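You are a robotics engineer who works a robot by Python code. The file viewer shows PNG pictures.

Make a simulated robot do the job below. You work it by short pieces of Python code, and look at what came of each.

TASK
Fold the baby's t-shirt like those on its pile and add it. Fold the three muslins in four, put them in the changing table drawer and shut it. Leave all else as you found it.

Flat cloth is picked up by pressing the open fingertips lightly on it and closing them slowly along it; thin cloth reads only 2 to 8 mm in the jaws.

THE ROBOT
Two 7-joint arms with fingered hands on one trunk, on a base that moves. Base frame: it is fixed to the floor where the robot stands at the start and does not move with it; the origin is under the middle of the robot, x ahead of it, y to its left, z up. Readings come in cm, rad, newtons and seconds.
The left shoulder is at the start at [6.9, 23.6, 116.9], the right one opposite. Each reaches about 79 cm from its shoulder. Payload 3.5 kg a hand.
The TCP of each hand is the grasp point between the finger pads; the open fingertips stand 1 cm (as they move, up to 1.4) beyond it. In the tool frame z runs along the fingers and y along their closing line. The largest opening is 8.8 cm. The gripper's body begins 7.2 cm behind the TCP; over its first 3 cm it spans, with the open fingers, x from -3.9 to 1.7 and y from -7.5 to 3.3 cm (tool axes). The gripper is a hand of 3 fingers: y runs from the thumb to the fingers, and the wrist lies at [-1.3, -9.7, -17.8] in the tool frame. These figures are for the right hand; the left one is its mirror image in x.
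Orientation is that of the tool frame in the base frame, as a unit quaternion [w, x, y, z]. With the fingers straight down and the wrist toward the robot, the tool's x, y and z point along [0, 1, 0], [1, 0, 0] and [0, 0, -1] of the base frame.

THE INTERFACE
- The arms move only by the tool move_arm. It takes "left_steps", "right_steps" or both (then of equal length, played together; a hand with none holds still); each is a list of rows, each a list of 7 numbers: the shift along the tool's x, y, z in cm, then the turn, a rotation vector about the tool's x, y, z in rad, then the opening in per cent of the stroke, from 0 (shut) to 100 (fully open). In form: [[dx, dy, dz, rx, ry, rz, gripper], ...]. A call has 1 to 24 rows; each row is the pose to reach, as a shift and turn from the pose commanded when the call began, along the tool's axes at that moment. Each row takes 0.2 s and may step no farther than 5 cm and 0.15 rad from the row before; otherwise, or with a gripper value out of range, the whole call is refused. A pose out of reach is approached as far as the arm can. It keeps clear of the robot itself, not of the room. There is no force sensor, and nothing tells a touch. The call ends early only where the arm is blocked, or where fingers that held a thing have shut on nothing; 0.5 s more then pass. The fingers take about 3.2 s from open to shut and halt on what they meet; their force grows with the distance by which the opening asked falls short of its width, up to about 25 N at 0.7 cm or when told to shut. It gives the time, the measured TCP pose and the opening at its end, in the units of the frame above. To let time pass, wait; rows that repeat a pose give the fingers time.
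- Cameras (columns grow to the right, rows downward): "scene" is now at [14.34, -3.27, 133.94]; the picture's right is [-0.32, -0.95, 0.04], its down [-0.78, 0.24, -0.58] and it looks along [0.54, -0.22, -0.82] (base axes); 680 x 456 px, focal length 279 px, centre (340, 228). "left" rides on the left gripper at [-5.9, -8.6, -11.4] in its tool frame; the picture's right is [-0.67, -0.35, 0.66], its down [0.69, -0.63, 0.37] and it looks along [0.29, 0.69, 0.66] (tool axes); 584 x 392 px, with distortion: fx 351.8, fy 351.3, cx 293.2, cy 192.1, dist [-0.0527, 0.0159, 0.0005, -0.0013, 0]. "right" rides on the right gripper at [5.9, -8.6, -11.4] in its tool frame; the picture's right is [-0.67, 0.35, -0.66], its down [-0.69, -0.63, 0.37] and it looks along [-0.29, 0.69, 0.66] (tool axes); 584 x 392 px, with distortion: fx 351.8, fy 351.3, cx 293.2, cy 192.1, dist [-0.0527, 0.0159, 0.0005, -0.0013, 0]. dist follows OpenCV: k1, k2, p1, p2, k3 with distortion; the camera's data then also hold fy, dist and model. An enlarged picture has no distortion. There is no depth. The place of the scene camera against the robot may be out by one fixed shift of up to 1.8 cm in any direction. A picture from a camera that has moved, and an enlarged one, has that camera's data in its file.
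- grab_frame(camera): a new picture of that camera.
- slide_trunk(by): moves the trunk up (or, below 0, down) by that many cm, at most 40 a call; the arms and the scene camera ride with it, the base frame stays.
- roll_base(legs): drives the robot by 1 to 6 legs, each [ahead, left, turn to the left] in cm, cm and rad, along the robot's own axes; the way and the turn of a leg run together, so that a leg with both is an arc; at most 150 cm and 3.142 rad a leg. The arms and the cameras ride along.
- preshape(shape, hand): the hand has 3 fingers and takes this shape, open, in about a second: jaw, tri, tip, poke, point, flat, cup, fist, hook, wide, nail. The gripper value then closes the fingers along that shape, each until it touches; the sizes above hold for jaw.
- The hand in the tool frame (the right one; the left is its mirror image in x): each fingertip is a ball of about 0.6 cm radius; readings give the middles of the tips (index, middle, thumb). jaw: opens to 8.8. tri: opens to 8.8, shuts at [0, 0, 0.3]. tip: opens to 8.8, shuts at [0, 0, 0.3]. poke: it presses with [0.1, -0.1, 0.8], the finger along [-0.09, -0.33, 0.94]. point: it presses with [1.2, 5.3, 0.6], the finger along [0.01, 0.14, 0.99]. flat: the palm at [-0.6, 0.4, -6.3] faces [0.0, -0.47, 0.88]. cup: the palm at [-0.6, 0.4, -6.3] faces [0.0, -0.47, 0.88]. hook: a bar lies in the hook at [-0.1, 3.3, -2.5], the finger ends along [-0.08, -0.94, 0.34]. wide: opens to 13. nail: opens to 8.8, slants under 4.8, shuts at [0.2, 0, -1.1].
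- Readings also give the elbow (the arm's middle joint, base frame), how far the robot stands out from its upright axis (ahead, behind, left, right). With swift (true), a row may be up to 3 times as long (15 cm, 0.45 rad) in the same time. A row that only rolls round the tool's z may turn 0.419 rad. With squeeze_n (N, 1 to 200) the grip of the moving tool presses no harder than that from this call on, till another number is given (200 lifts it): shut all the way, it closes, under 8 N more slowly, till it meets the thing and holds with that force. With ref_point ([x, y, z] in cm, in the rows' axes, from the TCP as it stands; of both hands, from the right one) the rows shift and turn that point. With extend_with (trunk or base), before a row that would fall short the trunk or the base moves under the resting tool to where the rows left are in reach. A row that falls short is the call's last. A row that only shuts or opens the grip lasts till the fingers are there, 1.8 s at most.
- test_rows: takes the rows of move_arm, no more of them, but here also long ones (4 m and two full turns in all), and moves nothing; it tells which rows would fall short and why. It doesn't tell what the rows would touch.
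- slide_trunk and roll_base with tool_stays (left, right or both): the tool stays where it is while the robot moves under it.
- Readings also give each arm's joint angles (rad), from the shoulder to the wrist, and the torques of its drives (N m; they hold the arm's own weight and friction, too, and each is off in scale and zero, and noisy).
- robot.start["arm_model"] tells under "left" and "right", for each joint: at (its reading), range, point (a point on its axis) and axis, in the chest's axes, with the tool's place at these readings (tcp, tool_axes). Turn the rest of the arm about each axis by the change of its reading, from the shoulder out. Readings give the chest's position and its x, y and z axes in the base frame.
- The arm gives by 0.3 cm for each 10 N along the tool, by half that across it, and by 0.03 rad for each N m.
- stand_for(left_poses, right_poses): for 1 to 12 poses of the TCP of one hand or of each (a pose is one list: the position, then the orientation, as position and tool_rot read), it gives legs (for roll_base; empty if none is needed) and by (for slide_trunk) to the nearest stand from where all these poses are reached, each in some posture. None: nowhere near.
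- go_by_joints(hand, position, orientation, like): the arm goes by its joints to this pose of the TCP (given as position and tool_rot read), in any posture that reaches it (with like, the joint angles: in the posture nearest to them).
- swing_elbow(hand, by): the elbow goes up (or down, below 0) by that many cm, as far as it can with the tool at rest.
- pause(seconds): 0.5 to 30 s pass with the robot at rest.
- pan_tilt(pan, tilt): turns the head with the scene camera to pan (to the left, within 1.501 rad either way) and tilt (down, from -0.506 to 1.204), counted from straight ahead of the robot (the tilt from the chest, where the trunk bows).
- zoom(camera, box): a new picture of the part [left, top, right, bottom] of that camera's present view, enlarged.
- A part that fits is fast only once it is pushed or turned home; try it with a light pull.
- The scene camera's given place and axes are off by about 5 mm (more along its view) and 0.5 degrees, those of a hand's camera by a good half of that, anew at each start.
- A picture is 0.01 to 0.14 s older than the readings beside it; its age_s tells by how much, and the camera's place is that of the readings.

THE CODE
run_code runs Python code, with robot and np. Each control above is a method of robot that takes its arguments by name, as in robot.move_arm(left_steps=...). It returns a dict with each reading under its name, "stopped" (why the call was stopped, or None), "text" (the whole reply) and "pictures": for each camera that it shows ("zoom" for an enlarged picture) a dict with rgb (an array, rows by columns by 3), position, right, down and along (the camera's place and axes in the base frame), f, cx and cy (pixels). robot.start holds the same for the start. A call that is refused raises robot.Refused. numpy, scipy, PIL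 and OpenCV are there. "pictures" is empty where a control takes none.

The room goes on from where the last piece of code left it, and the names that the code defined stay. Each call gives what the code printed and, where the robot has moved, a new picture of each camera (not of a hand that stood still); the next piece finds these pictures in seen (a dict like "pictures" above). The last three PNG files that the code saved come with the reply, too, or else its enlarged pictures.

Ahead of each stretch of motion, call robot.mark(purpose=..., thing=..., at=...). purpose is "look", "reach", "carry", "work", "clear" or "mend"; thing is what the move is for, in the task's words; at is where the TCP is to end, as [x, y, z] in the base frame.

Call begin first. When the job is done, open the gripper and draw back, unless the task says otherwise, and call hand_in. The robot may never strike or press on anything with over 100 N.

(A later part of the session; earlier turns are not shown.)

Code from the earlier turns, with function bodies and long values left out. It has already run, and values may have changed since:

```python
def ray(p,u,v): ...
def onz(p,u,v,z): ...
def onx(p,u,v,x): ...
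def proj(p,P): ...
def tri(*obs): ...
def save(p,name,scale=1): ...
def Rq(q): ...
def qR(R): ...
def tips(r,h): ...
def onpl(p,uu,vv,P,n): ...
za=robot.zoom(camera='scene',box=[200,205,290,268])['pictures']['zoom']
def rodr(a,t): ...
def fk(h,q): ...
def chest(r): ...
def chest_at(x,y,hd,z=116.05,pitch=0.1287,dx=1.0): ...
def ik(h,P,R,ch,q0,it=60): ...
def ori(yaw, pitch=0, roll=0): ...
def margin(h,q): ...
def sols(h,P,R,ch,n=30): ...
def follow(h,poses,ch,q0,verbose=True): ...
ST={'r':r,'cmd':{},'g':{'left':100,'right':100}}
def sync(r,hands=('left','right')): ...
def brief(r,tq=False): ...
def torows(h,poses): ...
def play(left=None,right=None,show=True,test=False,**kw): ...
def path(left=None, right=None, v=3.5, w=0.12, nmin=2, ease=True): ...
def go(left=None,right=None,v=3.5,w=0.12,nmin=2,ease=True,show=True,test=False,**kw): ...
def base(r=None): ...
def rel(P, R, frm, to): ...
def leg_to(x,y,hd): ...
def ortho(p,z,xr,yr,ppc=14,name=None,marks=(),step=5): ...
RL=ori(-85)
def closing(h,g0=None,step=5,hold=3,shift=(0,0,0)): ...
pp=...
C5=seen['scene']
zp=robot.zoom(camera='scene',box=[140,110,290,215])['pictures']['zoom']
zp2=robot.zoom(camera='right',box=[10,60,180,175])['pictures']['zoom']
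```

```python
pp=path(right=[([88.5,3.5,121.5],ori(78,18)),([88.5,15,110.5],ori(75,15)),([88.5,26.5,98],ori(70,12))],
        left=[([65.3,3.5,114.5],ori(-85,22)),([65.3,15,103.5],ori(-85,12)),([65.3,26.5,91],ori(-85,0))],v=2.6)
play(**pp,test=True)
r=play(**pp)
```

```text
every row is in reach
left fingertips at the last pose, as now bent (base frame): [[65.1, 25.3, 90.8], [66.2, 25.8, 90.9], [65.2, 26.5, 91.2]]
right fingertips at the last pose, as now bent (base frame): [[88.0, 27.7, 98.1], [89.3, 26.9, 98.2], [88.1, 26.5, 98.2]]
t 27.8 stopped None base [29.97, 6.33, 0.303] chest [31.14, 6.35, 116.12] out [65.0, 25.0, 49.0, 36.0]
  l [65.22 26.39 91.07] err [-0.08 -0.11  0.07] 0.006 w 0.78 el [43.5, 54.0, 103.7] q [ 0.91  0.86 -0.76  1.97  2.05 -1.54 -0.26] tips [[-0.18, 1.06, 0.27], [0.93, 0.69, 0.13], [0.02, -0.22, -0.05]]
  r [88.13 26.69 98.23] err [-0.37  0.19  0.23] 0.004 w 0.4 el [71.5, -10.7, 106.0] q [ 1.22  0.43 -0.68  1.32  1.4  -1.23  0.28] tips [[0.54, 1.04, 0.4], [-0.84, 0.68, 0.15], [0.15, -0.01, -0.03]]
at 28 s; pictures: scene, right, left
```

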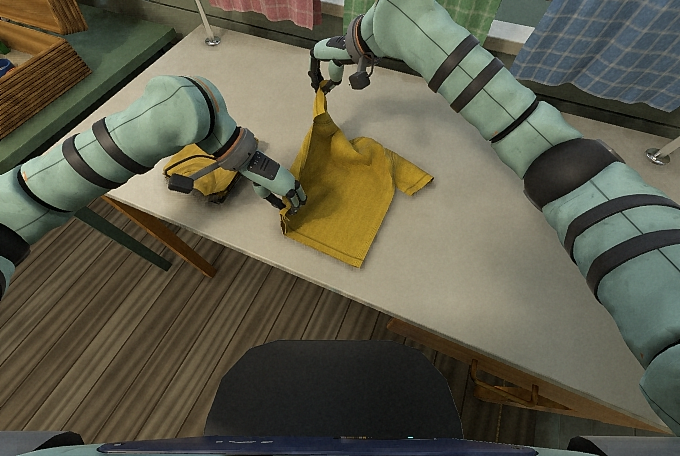

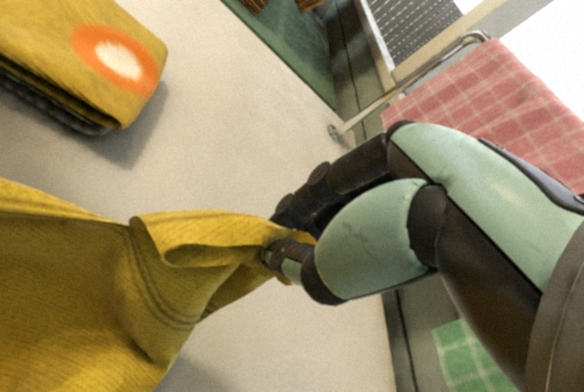

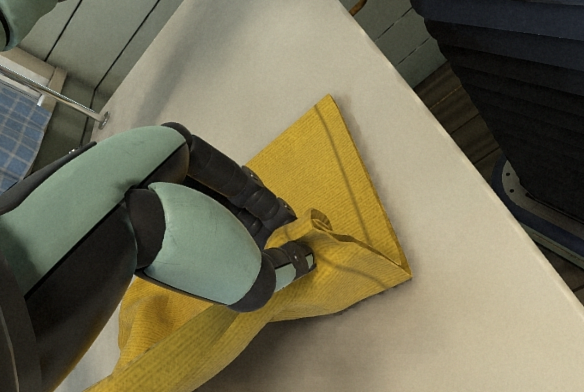

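```python
a=robot.zoom(camera='scene',box=[220,70,480,280])['pictures']['zoom']
save(a,'a.png',1.5)
ortho(a,84.4,(54,105),(-8,45),ppc=16,name='b.png')
```

```text
at 28 s; pictures: a.png, b.png
```

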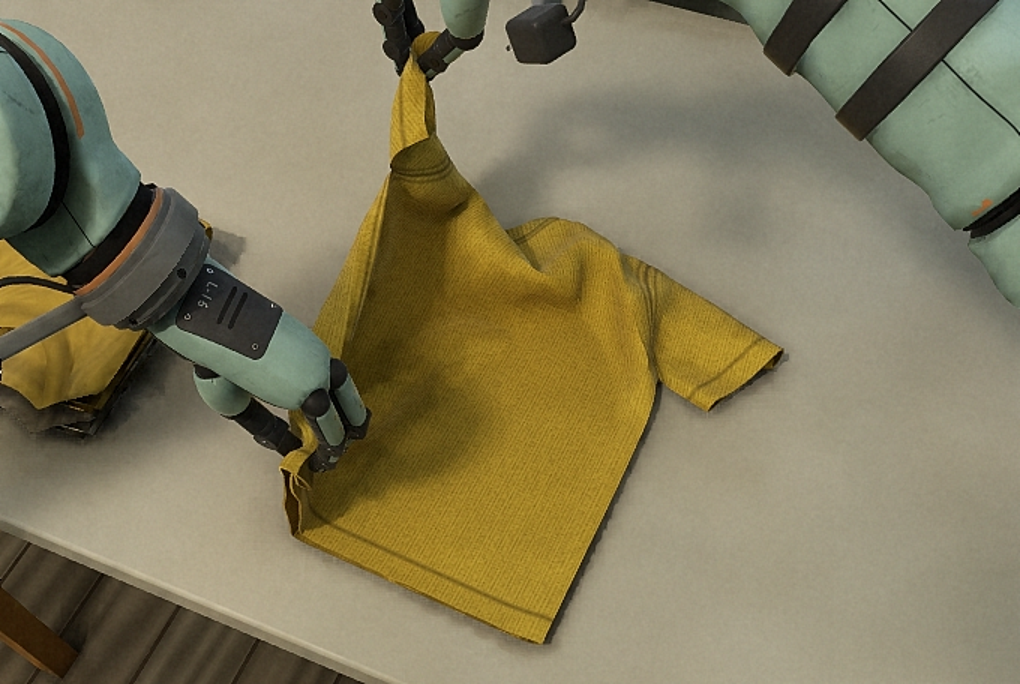

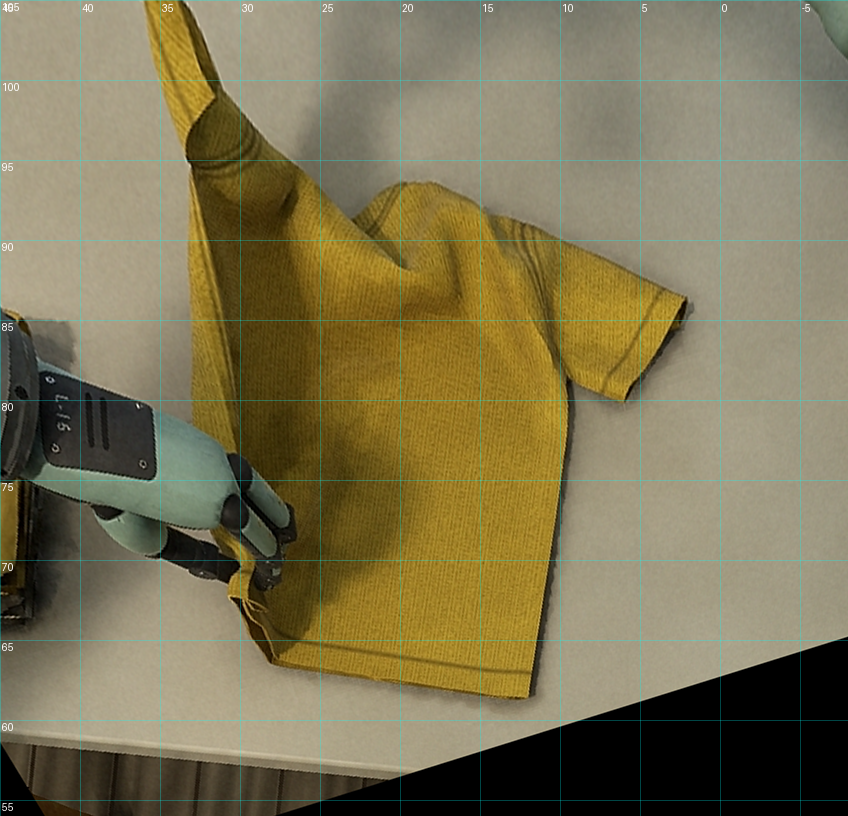

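```python
for P,R in [([90.5,39,87],ori(110,15)),([90,36,89],ori(100,20)),([90,33,90],ori(90,20))]:
    print(robot.test_rows(right_steps=torows('right',[(np.array(P),R,0)]))['text'])
print(robot.stand_for(right_poses=[[90.5,39,87]+qR(ori(110,15))],left_poses=[[66.4,34.8,86]+qR(ori(-85))])['text'])
r=ST['r']
for b in [(30.5,18,0.35),(31,22,0.35)]:
    ch=chest_at(*b);print(b)
    follow('right',[([88.5,26.5,98],ori(70,12)),([90.5,38.5,87.5],ori(105,20)),([89,30,95],ori(80,10)),([87,21,86.5],ori(55)),([85,4,85],ori(55)),([88,30,86],ori(100,10))],ch,r['right_joint angles'])
    follow('left',[([65.3,26.5,91],ori(-85)),([66.4,34.5,86.5],ori(-85)),([64,14,85],ori(-90))],ch,r['left_joint angles'])
```

```text
right hand would fall short: row 1 (row 1: the arm is stretched; short by 7.8 cm and 0.332 rad; the last pose is in reach with the trunk moved by -20.0 cm; with extend_with the robot looks for a place from which the rows are in reach)
right fingertips at the last pose, as now bent (base frame): [[89.3, 39.8, 87.1], [90.8, 40.0, 87.2], [90.1, 39.0, 87.3]]
right hand would fall short: row 1 (row 1: the arm is stretched; short by 3.7 cm and 0.157 rad; the last pose is in reach with the trunk moved by -15.0 cm; with extend_with the robot looks for a place from which the rows are in reach)
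right fingertips at the last pose, as now bent (base frame): [[89.0, 36.9, 89.2], [90.5, 36.9, 89.3], [89.6, 36.0, 89.2]]
every row is in reach
right fingertips at the last pose, as now bent (base frame): [[89.1, 34.1, 90.2], [90.6, 33.7, 90.3], [89.6, 33.0, 90.3]]
legs: [[7.5, 7.5, 0.0], [0.0, 0.0, 0.262]]
by: -10.0
(30.5, 18, 0.35)
r [88.5 26.5 98. ] q [ 0.97  0.79 -0.55  1.67  1.56 -1.27  0.27] e 0.01 m 0.84 el [ 71. -10. 104.] w [ 85.  14. 113.]
r [90.5 38.5 87.5] q [ 1.38  0.18 -0.43  0.19  2.12 -1.45 -1.17] e 0.14 m 0.16 el [ 71.  11. 109.] w [ 95.  24. 101.]
r [89 30 95] q [ 1.59  0.26 -0.35  0.05  1.89 -1.63 -0.7 ] e 8.17 m 0.02 el [ 72.  11. 116.] w [ 99.  22. 111.]
r [87.  21.  86.5] q [ 1.45  0.28 -0.27  0.05  1.49 -1.52 -0.38] e 12.45 m 0.02 el [ 73.   9. 112.] w [ 99.  18. 104.]
r [85  4 85] q [ 1.23  0.64 -0.06  0.05  1.76 -1.85 -0.7 ] e 14.85 m 0.02 el [ 74.  -4. 110.] w [101.  -7.  99.]
r [88 30 86] q [ 1.41  0.22 -0.13  0.05  1.77 -1.65 -1.1 ] e 4.44 m 0.02 el [ 72.  10. 111.] w [ 97.  20. 101.]
l [65.3 26.5 91. ] q [ 1.07  0.54 -0.95  1.92  1.83 -1.49 -0.01] e 0.00 m 0.59 el [ 50.  59. 102.] w [ 66.  36. 109.]
l [66.4 34.5 86.5] q [ 0.93  0.67 -0.88  1.83  1.9  -1.49 -0.3 ] e 0.00 m 0.68 el [ 45.  62. 101.] w [ 67.  44. 104.]
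l [64 14 85] q [ 1.05  0.17 -1.1   1.68  1.58 -1.42 -0.02] e 0.00 m 0.57 el [52. 49. 98.] w [ 65.  24. 103.]
(31, 22, 0.35)
r [88.5 26.5 98. ] q [ 0.88  0.89 -0.49  1.76  1.63 -1.26  0.23] e 0.00 m 0.76 el [ 71.  -9. 105.] w [ 85.  14. 113.]
r [90.5 38.5 87.5] q [ 1.14  0.35 -0.47  0.69  2.1  -1.47 -0.93] e 0.00 m 0.66 el [ 72.   8. 103.] w [ 96.  24. 101.]
r [89 30 95] q [ 0.98  0.79 -0.6   1.55  1.75 -1.26 -0.03] e 0.00 m 0.96 el [ 72.  -6. 104.] w [ 88.  17. 111.]
r [87.  21.  86.5] q [ 0.74  0.95 -0.66  1.81  1.33 -1.22  0.54] e 0.00 m 0.70 el [ 68. -13. 103.] w [ 82.  12. 104.]
r [85  4 85] q [ 0.29  1.36 -0.42  1.9   1.61 -0.87  0.07] e 0.00 m 0.62 el [ 60. -24. 109.] w [ 80.  -5. 103.]
r [88 30 86] q [ 0.95  0.67 -0.67  1.25  2.02 -1.32 -0.63] e 0.01 m 0.84 el [ 71.  -3. 102.] w [ 91.  18. 102.]
l [65.3 26.5 91. ] q [ 1.1   0.44 -0.99  1.9   1.76 -1.48  0.08] e 0.01 m 0.61 el [ 52.  60. 102.] w [ 66.  36. 109.]
l [66.4 34.5 86.5] q [ 0.95  0.6  -0.93  1.86  1.82 -1.46 -0.2 ] e 0.00 m 0.66 el [ 47.  65. 100.] w [ 67.  44. 104.]
l [64 14 85] q [ 1.07  0.06 -1.13  1.61  1.53 -1.4   0.02] e 0.00 m 0.46 el [53. 49. 98.] w [ 65.  24. 103.]
at 28 s; pictures: scene
```

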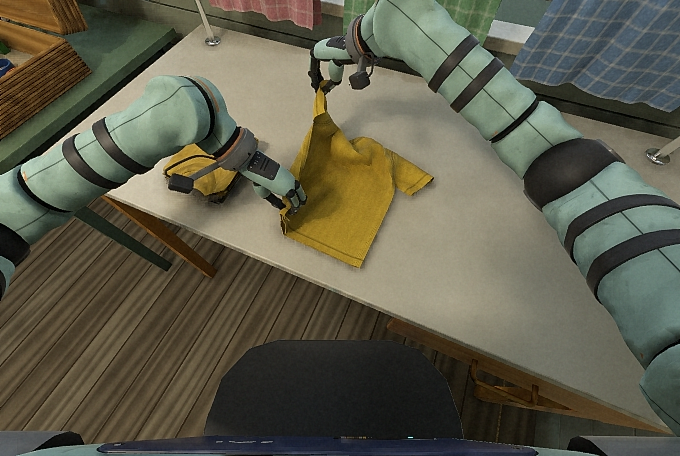

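```python
_ik=ik
def ik(h,P,R,ch,q0,it=60):
    q0=np.array(q0,float);q0[3]=max(q0[3],0.6);return _ik(h,P,R,ch,q0,it)
robot.mark(purpose='work',thing="the baby's t-shirt",at=[90.5,37,88])
r=robot.roll_base(legs=[leg_to(31,21,0.33)],tool_stays='both');ST['r']=r;brief(r)
pp=path(right=[([89.8,32.5,93.5],ori(88,17)),([90.3,37,88.5],ori(103,22))],
        left=[([65.8,30.5,89],ori(-88,0)),([66.3,33.3,87],ori(-92,0))],v=2.2)
play(**pp,test=True)
r=play(**pp)
a=robot.zoom(camera='scene',box=[270,70,560,300])['pictures']['zoom']
```

```text
t 31.7 stopped None base [31.36, 20.92, 0.33] chest [32.21, 20.99, 116.15] out [60.0, 26.0, 37.0, 49.0]
  l [65.26 26.48 91.12] err [-0.04 -0.02  0.12] 0.006 w 0.78 el [51.5, 60.4, 102.0] q [ 1.07  0.49 -0.97  1.96  1.76 -1.49  0.09] tips [[-0.18, 1.06, 0.27], [0.93, 0.69, 0.13], [0.02, -0.22, -0.05]]
  r [88.24 26.76 98.26] err [-0.26  0.26  0.26] 0.003 w 0.4 el [70.9, -9.4, 104.3] q [ 0.92  0.84 -0.51  1.75  1.6  -1.29  0.27] tips [[0.54, 1.04, 0.4], [-0.84, 0.68, 0.15], [0.15, -0.01, -0.03]]
every row is in reach
left fingertips at the last pose, as now bent (base frame): [[66.0, 32.4, 86.8], [67.1, 32.7, 86.9], [66.3, 33.6, 87.2]]
right fingertips at the last pose, as now bent (base frame): [[89.2, 38.2, 88.8], [90.8, 38.2, 88.8], [90.0, 37.3, 88.8]]
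t 34.5 stopped None base [31.35, 20.92, 0.33] chest [32.24, 21.13, 116.15] out [66.0, 26.0, 42.0, 35.0]
  l [66.28 33.35 87.15] err [-0.02  0.05  0.15] 0.003 w 0.78 el [48.0, 63.5, 100.9] q [ 0.97  0.61 -0.92  1.86  1.91 -1.51 -0.28] tips [[-0.18, 1.06, 0.27], [0.93, 0.69, 0.13], [0.02, -0.22, -0.05]]
  r [90.12 37.29 88.75] err [-0.18  0.29  0.25] 0.002 w 0.4 el [71.3, 5.3, 102.3] q [ 1.09  0.36 -0.45  0.84  2.06 -1.44 -0.85] tips [[0.54, 1.04, 0.4], [-0.84, 0.68, 0.15], [0.15, -0.01, -0.03]]
at 35 s; pictures: scene, right, left, 054_zoom.png
```

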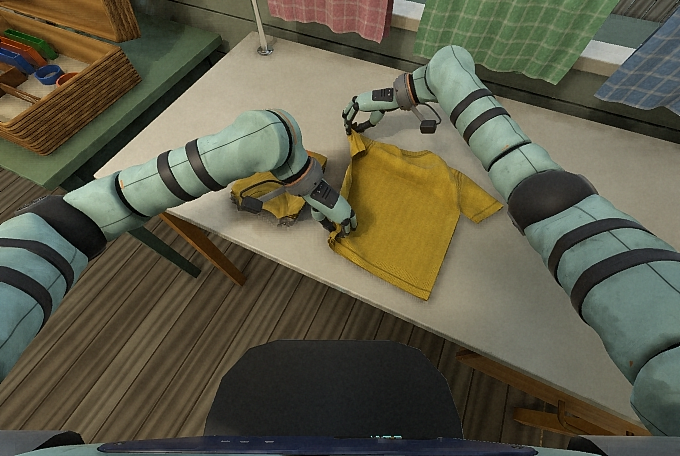

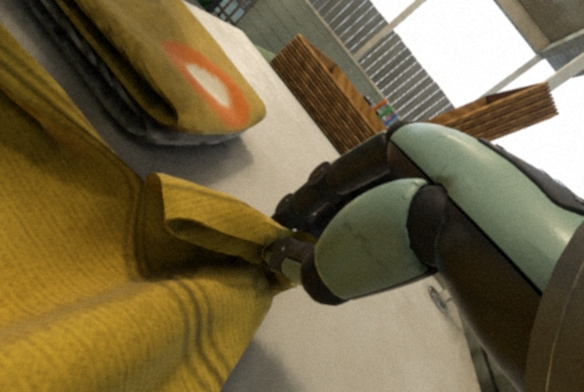

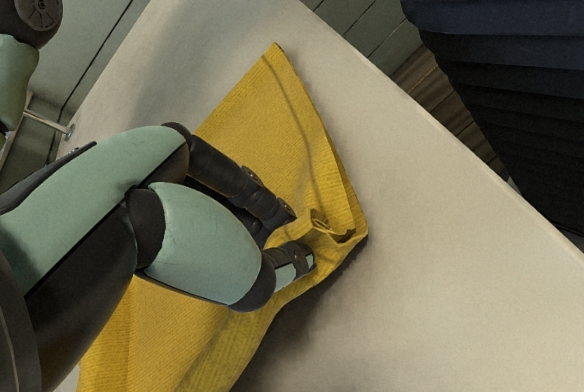

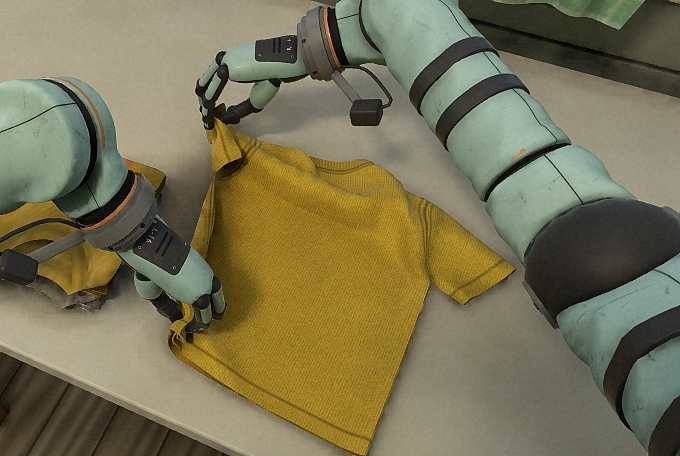

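```python
ortho(a,84.5,(54,105),(-5,48),ppc=16,name='b.png')
b=robot.zoom(camera='scene',box=[345,120,495,220])['pictures']['zoom'];save(b,'a.png',1.5)
```

```text
at 35 s; pictures: b.png, a.png
```

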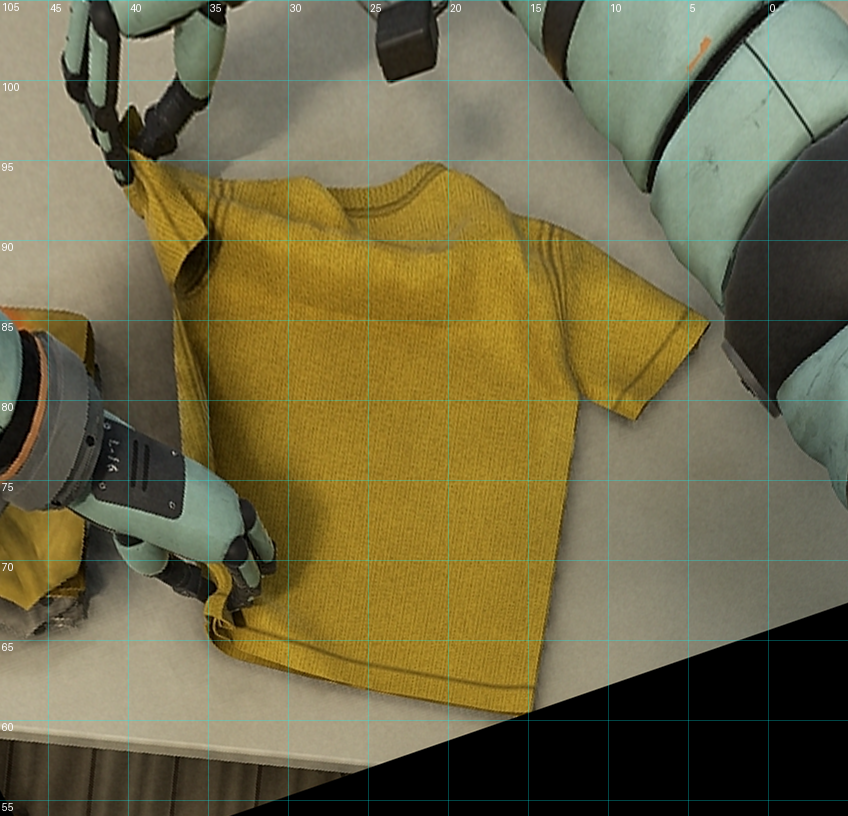

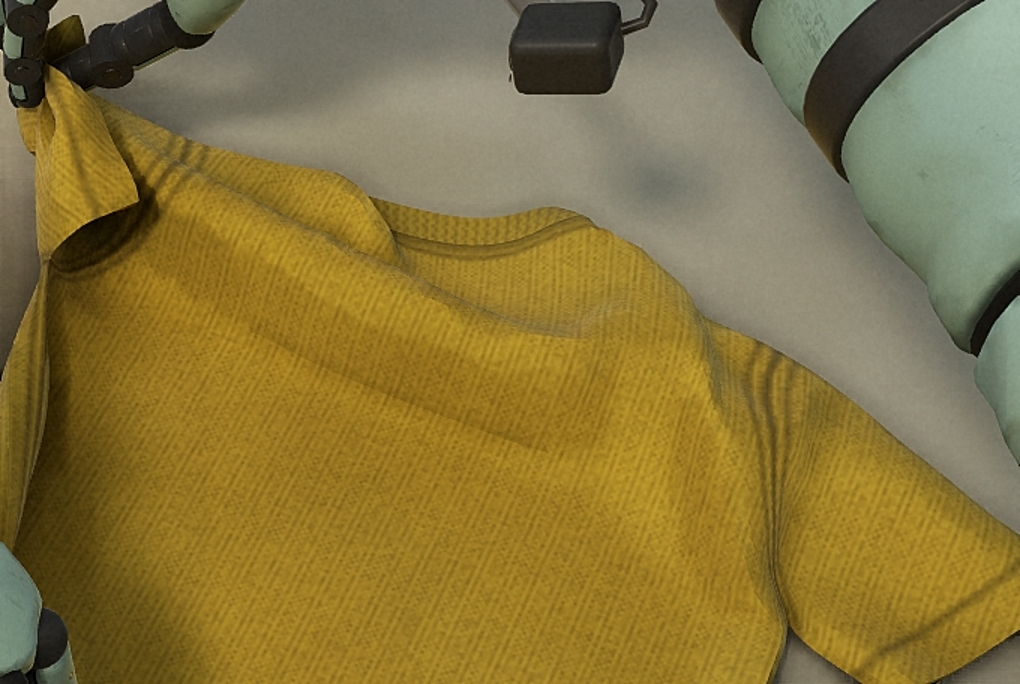

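```python
O=np.array([62,27.7]);ax=np.array([0.99,-0.14]);la=np.array([0.14,0.99])
def SP(al,s,z): return np.r_[O+al*ax+s*la,z]
print(SP(25.5,-1.3,87),SP(2.3,5.8,86.4))
robot.mark(purpose='work',thing="the baby's t-shirt",at=[float(x) for x in SP(25.5,-1.3,87)])
pp=path(right=[(SP(26.2,9.5,92.5),ori(88,17)),(SP(26,5,93),ori(72,10)),(SP(25.7,0.8,90.5),ori(58,4)),(SP(25.5,-1.3,87),ori(52,0))],
        left=[(SP(3,6.1,87.3),ori(-92)),(SP(2.7,6,87.1),ori(-93)),(SP(2.5,5.9,86.8),ori(-94)),(SP(2.3,5.8,86.4),ori(-95))],v=2.2)
print([round(float(np.linalg.norm(a[0]-b[0])),1) for a,b in zip(pp['left'],pp['right'])])
r=play(**pp)
a=robot.zoom(camera='scene',box=[280,100,540,310])['pictures']['zoom']
ortho(a,84.8,(54,105),(-5,48),ppc=16,name='b.png');save(a,'a.png',1.5)
```

```text
[87.06 22.84 87.  ] [65.09 33.12 86.4 ]
[24.2, 24.1, 24.0, 24.0, 24.0, 24.1, 24.0, 24.0, 24.1, 24.2, 24.3]
t 37.8 stopped None base [31.35, 20.91, 0.33] chest [32.2, 21.07, 116.15] out [58.0, 26.0, 42.0, 50.0]
  l [65.1  33.23 86.48] err [0.01 0.11 0.08] 0.005 w 0.78 el [47.6, 63.7, 100.5] q [ 0.95  0.61 -0.93  1.88  1.92 -1.52 -0.32] tips [[-0.18, 1.06, 0.27], [0.93, 0.69, 0.13], [0.02, -0.22, -0.05]]
  r [86.83 23.   87.29] err [-0.23  0.16  0.29] 0.002 w 0.4 el [68.7, -10.9, 101.4] q [ 0.8   0.84 -0.67  1.8   1.26 -1.34  0.69] tips [[0.58, 0.92, 0.28], [-0.84, 0.68, 0.15], [0.15, -0.01, -0.03]]
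at 38 s; pictures: scene, right, left, b.png, a.png
```

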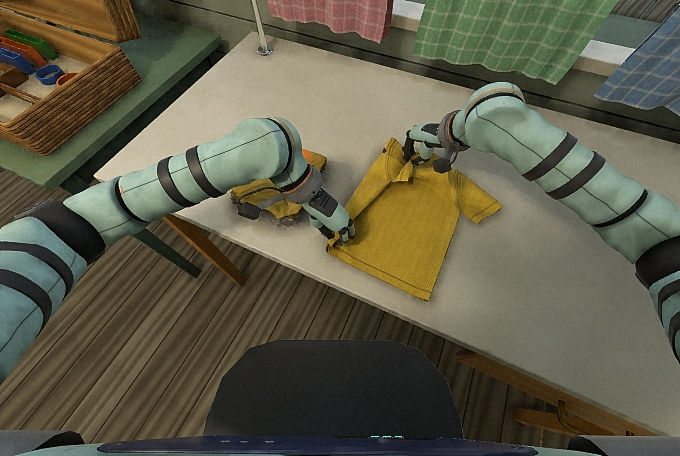

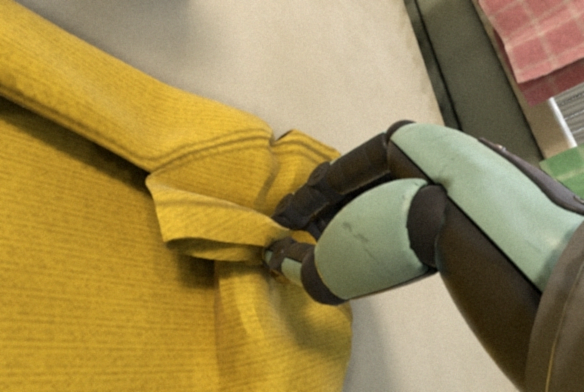

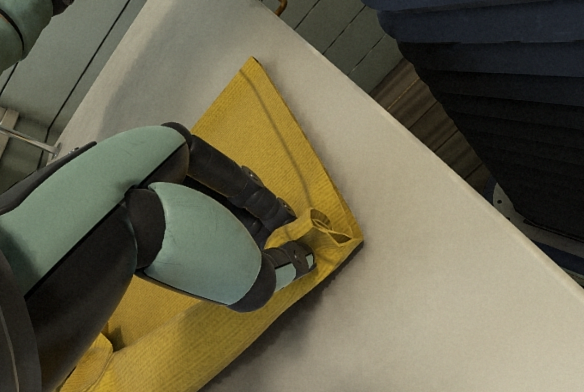

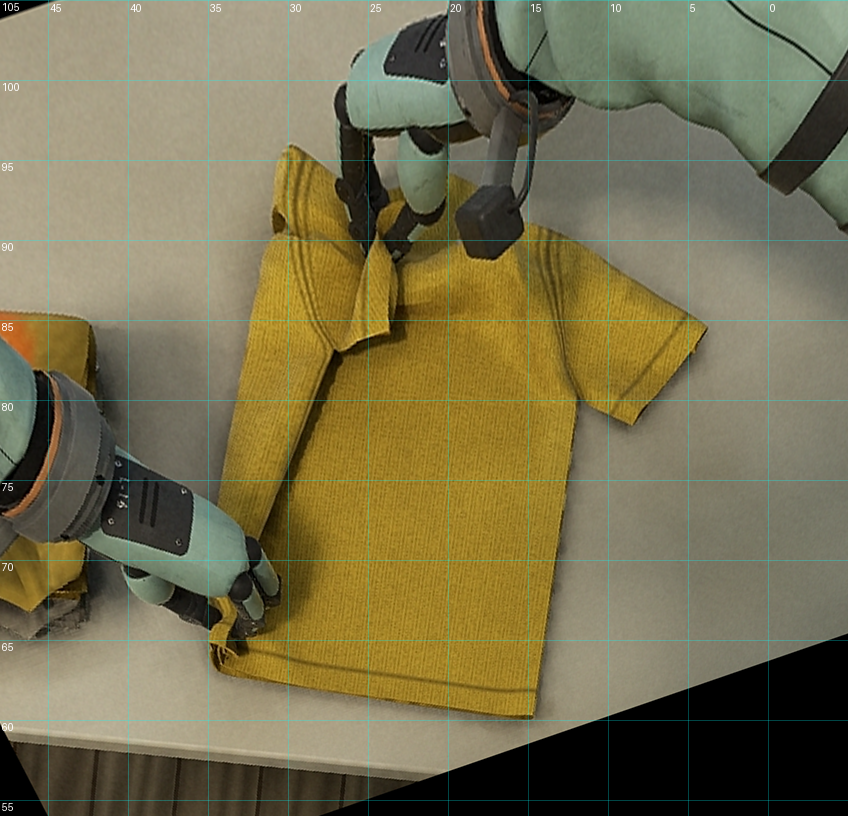

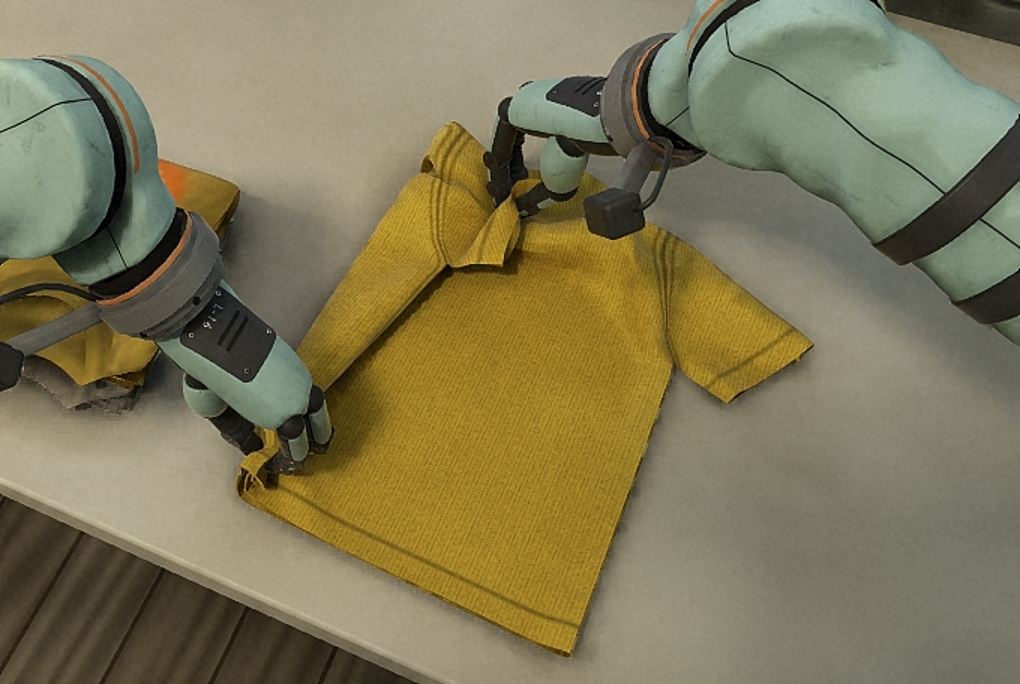

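```python
robot.mark(purpose='clear',thing="the baby's t-shirt",at=[85.5,13,95])
pp=path(right=[(SP(24.8,-2.6,87.3),ori(52),34),(SP(24.5,-4,90.5),ori(56),42),(SP(24.5,-12,95),ori(80),45)],
        left=[(SP(2.3,4.3,86.5),ori(-95),34),(SP(2.3,0.5,86.7),ori(-95),42),(SP(2.5,-7,93),ori(-95),45)],v=2.2)
r=play(**pp)
a=robot.zoom(camera='scene',box=[280,100,540,310])['pictures']['zoom']
ortho(a,84.8,(54,105),(-5,48),ppc=16,name='b.png');save(a,'a.png',1.5)
```

```text
t 41.3 stopped None base [31.35, 20.91, 0.33] chest [32.22, 20.96, 116.14] out [52.0, 26.0, 32.0, 57.0]
  l [63.4  20.48 93.04] err [-0.09  0.06  0.04] 0.006 w 3.88 el [54.9, 55.8, 103.5] q [ 1.19  0.34 -1.02  1.9   1.83 -1.51  0.07] tips [[-0.49, 2.44, 0.35], [0.95, 2.65, 0.27], [0.04, -2.54, 0.31]]
  r [84.41 12.61 95.2 ] err [-0.16  0.22  0.2 ] 0.009 w 3.78 el [66.3, -19.4, 108.0] q [ 0.71  1.19 -0.44  1.88  1.99 -1.4  -0.02] tips [[0.51, 2.53, 0.41], [-0.83, 2.53, 0.4], [0.0, -2.58, 0.33]]
at 41 s; pictures: scene, right, left, b.png, a.png
```

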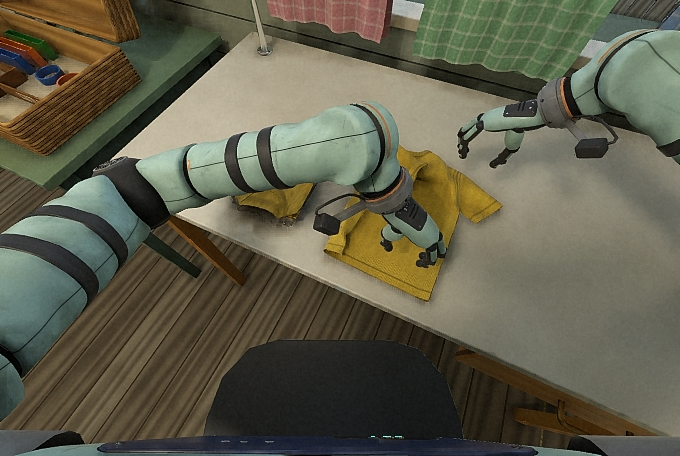

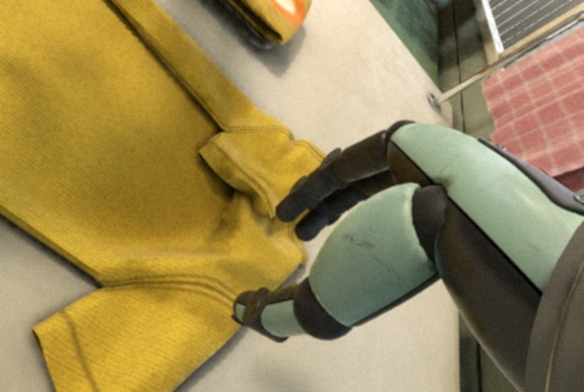

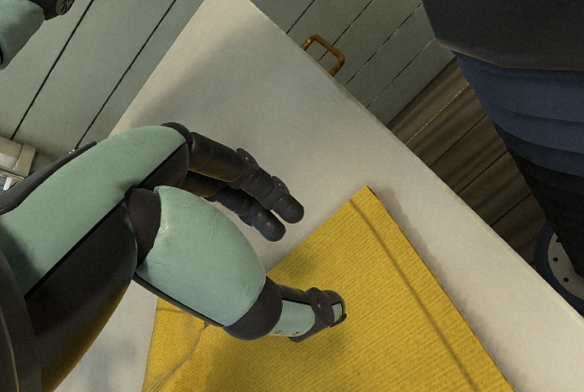

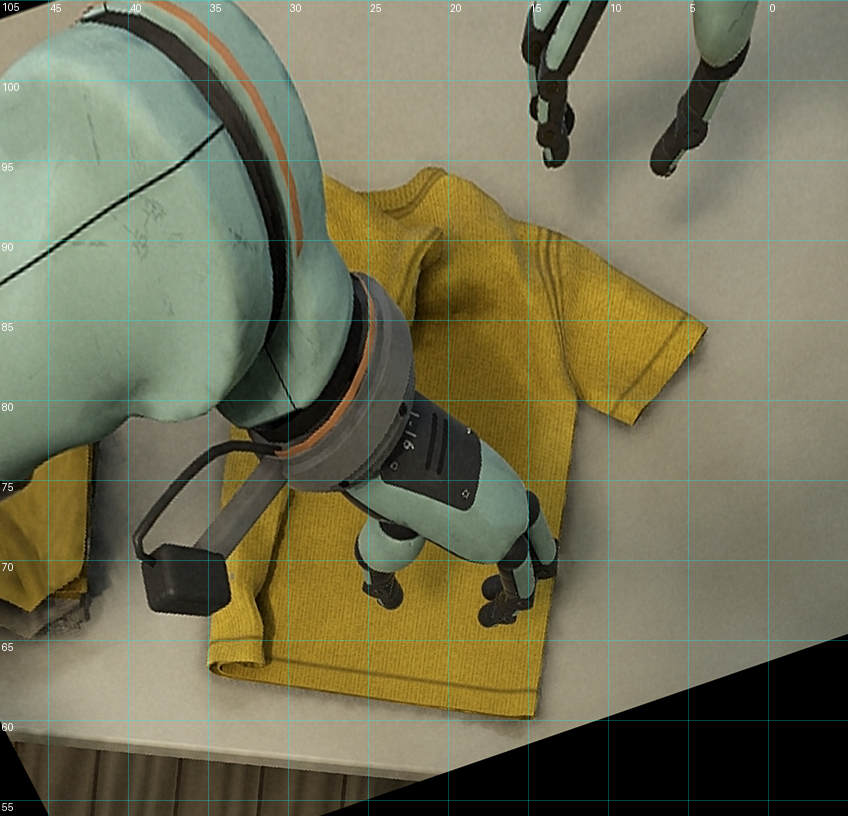

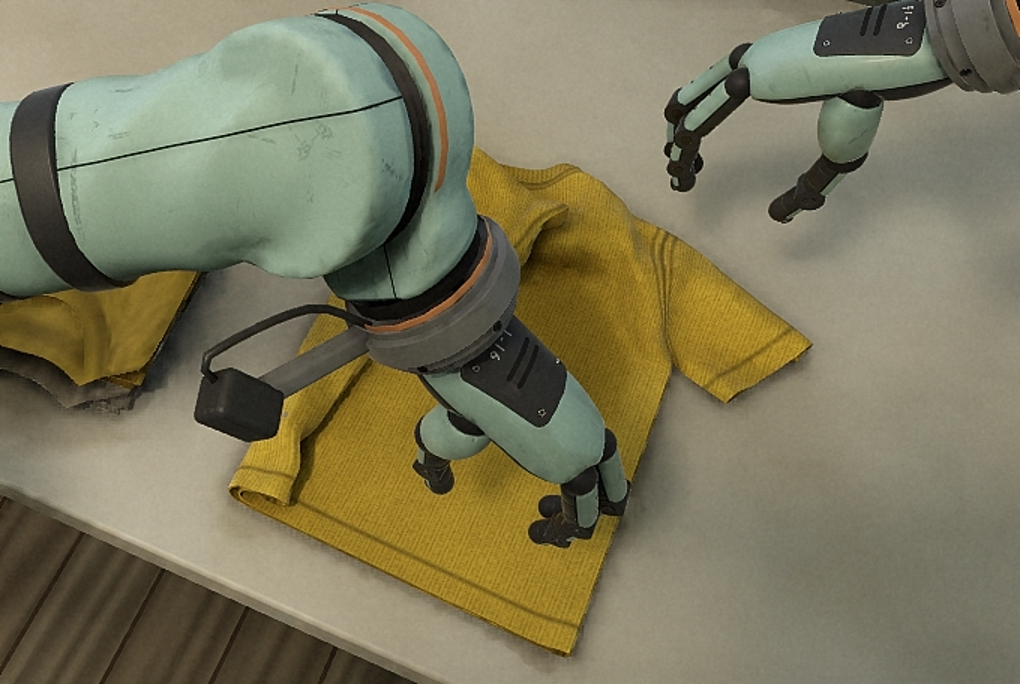

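```python
R6=seen['right'];C6=seen['scene']
b=robot.zoom(camera='right',box=[130,90,400,330])['pictures']['zoom'];save(b,'a.png',1.6)
c=robot.zoom(camera='scene',box=[385,135,475,195])['pictures']['zoom'];save(c,'c.png',1.4)
ortho(R6,84.8,(66,105),(-2,45),ppc=18,name='b.png')
```

```text
at 41 s; pictures: a.png, c.png, b.png
```

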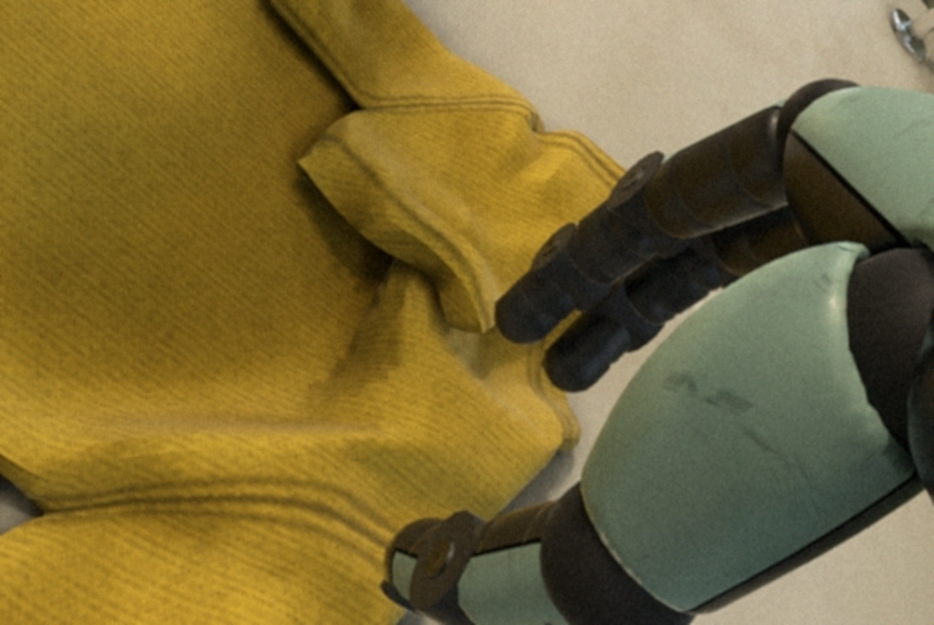

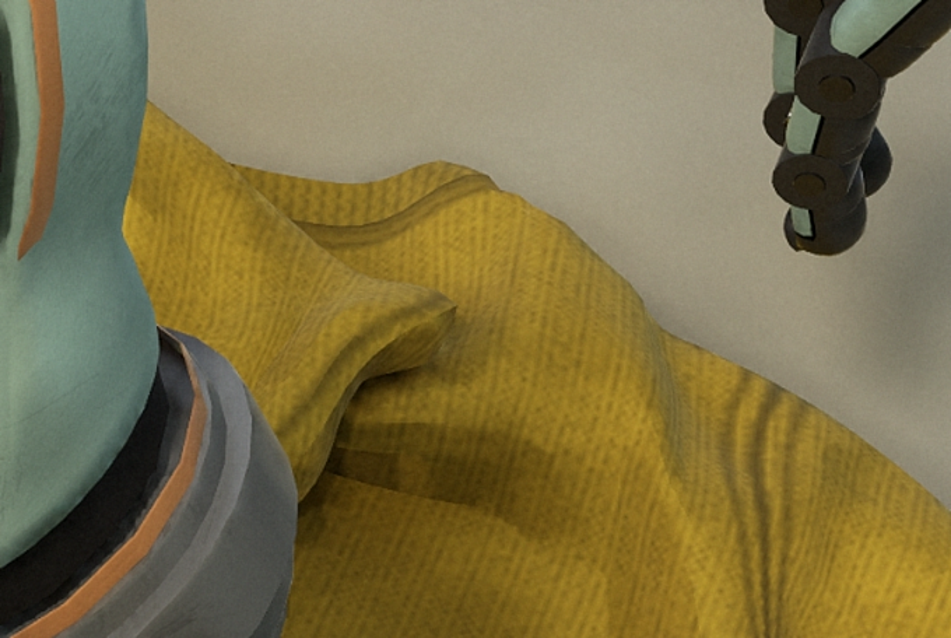

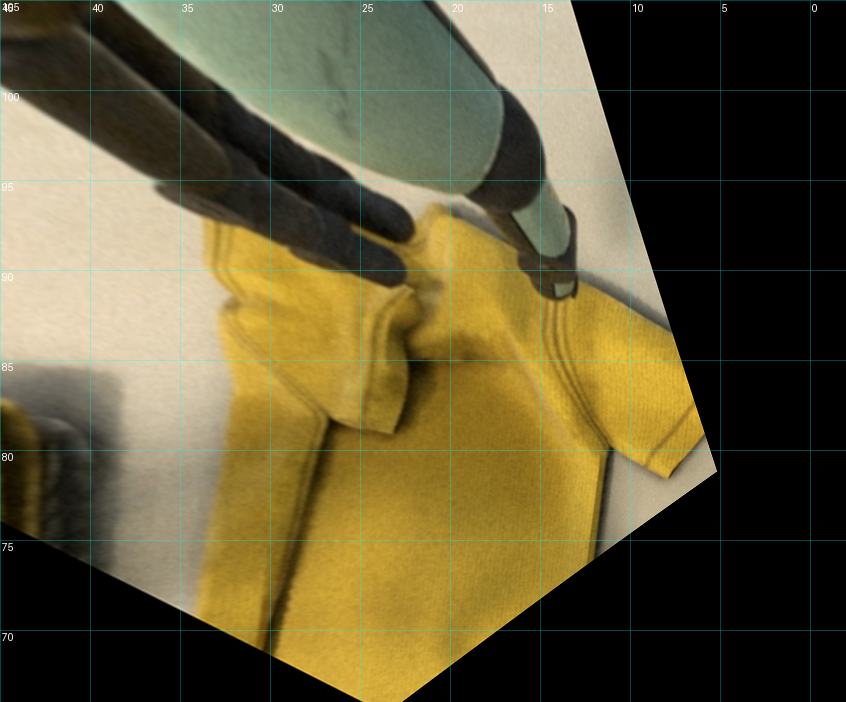

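```python
L6=seen['left'];sync(ST['r'])
hc=onz(L6,366,185,84.8);h2=onz(L6,272,280,84.8);print(hc,h2,onz(R6,33,329,84.7),onz(R6,101,286,84.7))
print('neck pt',tri((b,577/1.6,440/1.6),(c,450/1.4,162/1.4)),'sleeve corner',tri((b,488/1.6,330/1.6),(c,456/1.4,308/1.4)))
def yv(yaw): return np.array([np.cos(np.radians(yaw)),np.sin(np.radians(yaw)),0])
GL=np.r_[hc[:2]+2.3*ax+1.5*la,0];print(GL)
robot.mark(purpose='reach',thing="the baby's t-shirt",at=[float(GL[0]),float(GL[1]),84.8])
r=go(left=[(GL+[0,0.5,88],ori(-98),36),(GL+[0,0,85.6],None,36),(GL+[0,0,84.75],None,36)],
     right=[([90.5,19.5,91],ori(76),28),([91.2,20.3,87.2],ori(76),24),([91.2,20.3,85.3],None,24)],v=2.6,show=False);brief(r,True)
a=robot.zoom(camera='right',box=[170,130,400,330])['pictures']['zoom']
a=robot.zoom(camera='left',box=[200,150,410,330])['pictures']['zoom']
```

```text
[60.27 13.57 84.8 ] [70.69 13.09 84.8 ] [78.49  7.91 84.7 ] [80.15 11.13 84.7 ]
neck pt (array([94.34, 21.08, 84.53]), [0.36, 0.36]) sleeve corner (array([87.96, 20.48, 87.22]), [0.18, 0.18])
[62.76 14.73  0.  ]
t 43.5 stopped None base [31.35, 20.92, 0.33] chest [32.16, 21.0, 116.14] out [61.0, 26.0, 30.0, 49.0]
  l [62.79 14.75 85.07] err [0.03 0.02 0.32] 0.006 w 3.17 el [53.6, 50.2, 98.8] q [ 1.07  0.14 -1.14  1.68  1.63 -1.43 -0.08] tips [[-0.47, 2.19, 0.44], [0.93, 2.18, 0.26], [0.04, -2.2, 0.22]]
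    tq [10.06, -1.08, 1.82, 1.69, -0.3, -0.35, 0.19]
  r [91.25 20.36 85.36] err [0.05 0.06 0.06] 0.004 w 2.2 el [69.5, -9.6, 101.8] q [ 0.84  0.81 -0.59  1.44  1.69 -1.29 -0.15] tips [[0.45, 1.63, 0.36], [-0.81, 1.68, 0.35], [-0.02, -1.75, 0.14]]
    tq [13.14, 7.08, 5.67, 2.65, 0.2, 0.14, 0.07]
at 44 s; pictures: scene, right, left, 066_zoom.png, 067_zoom.png
```

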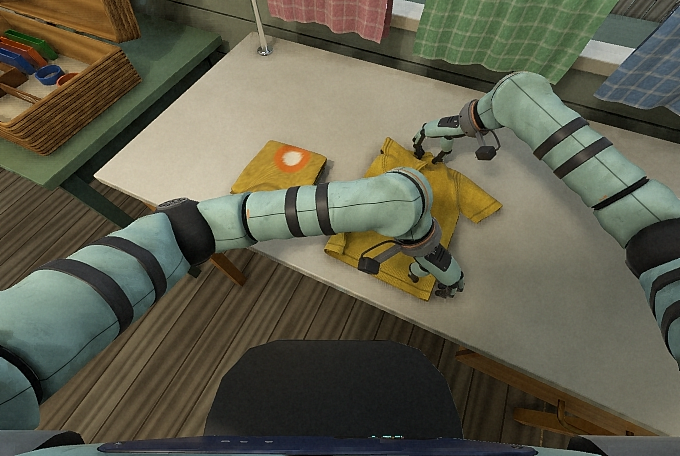

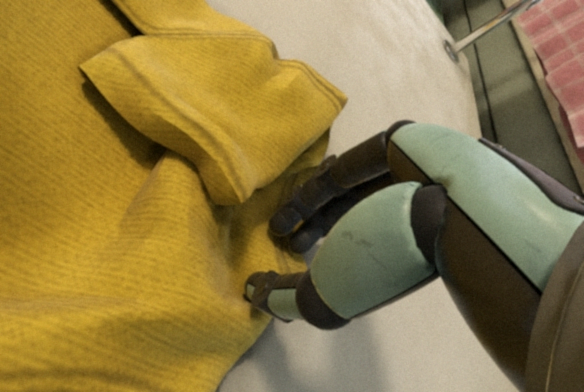

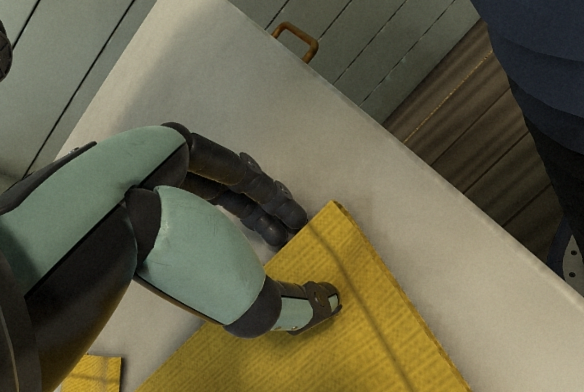

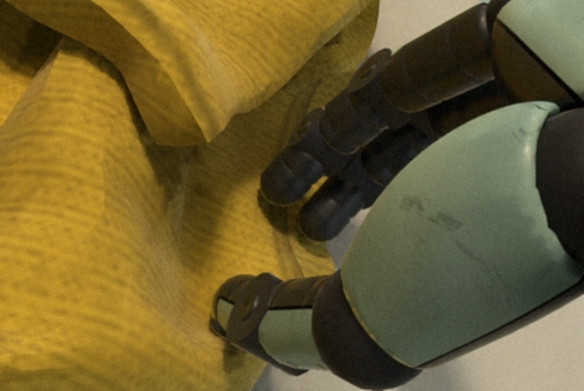

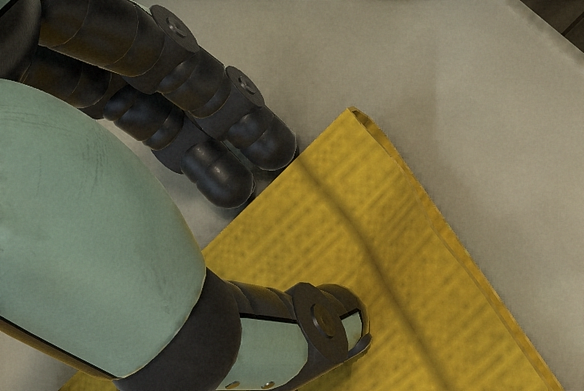

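```python
robot.mark(purpose='work',thing="the baby's t-shirt",at=[94.5,20,84.8])
R=ST['cmd']['right'][1]
r=play(right=[(np.array([91.2,20.3,84.8]),R,24)]+[(np.array([91.2+3.3*k/6,20.3-0.3*k/6,84.8]),R,24) for k in range(1,7)],show=False);brief(r,True)
a=robot.zoom(camera='scene',box=[350,110,530,240])['pictures']['zoom']
ortho(a,84.8,(70,105),(-5,42),ppc=18,name='b.png');save(a,'a.png',1.5)
```

```text
t 45.3 stopped None base [31.35, 20.91, 0.33] chest [32.08, 21.0, 116.14] out [64.0, 26.0, 30.0, 47.0]
  l [62.76 14.71 85.09] err [ 0.   -0.02  0.34] 0.007 w 3.17 el [53.7, 50.1, 98.8] q [ 1.07  0.14 -1.14  1.68  1.63 -1.43 -0.08] tips [[-0.47, 2.19, 0.44], [0.93, 2.18, 0.26], [0.01, -2.27, 0.31]]
    tq [9.31, -0.26, 1.29, 1.66, -0.25, -0.44, 0.2]
  r [94.49 20.09 85.12] err [-0.01  0.09  0.32] 0.006 w 2.13 el [70.6, -7.5, 102.4] q [ 0.91  0.75 -0.58  1.25  1.73 -1.31 -0.27] tips [[0.45, 1.63, 0.36], [-0.97, 1.69, 0.31], [0.07, -1.67, 0.25]]
    tq [11.37, 7.13, 4.3, 1.58, -0.32, 0.07, -0.04]
at 46 s; pictures: scene, right, b.png, a.png
```

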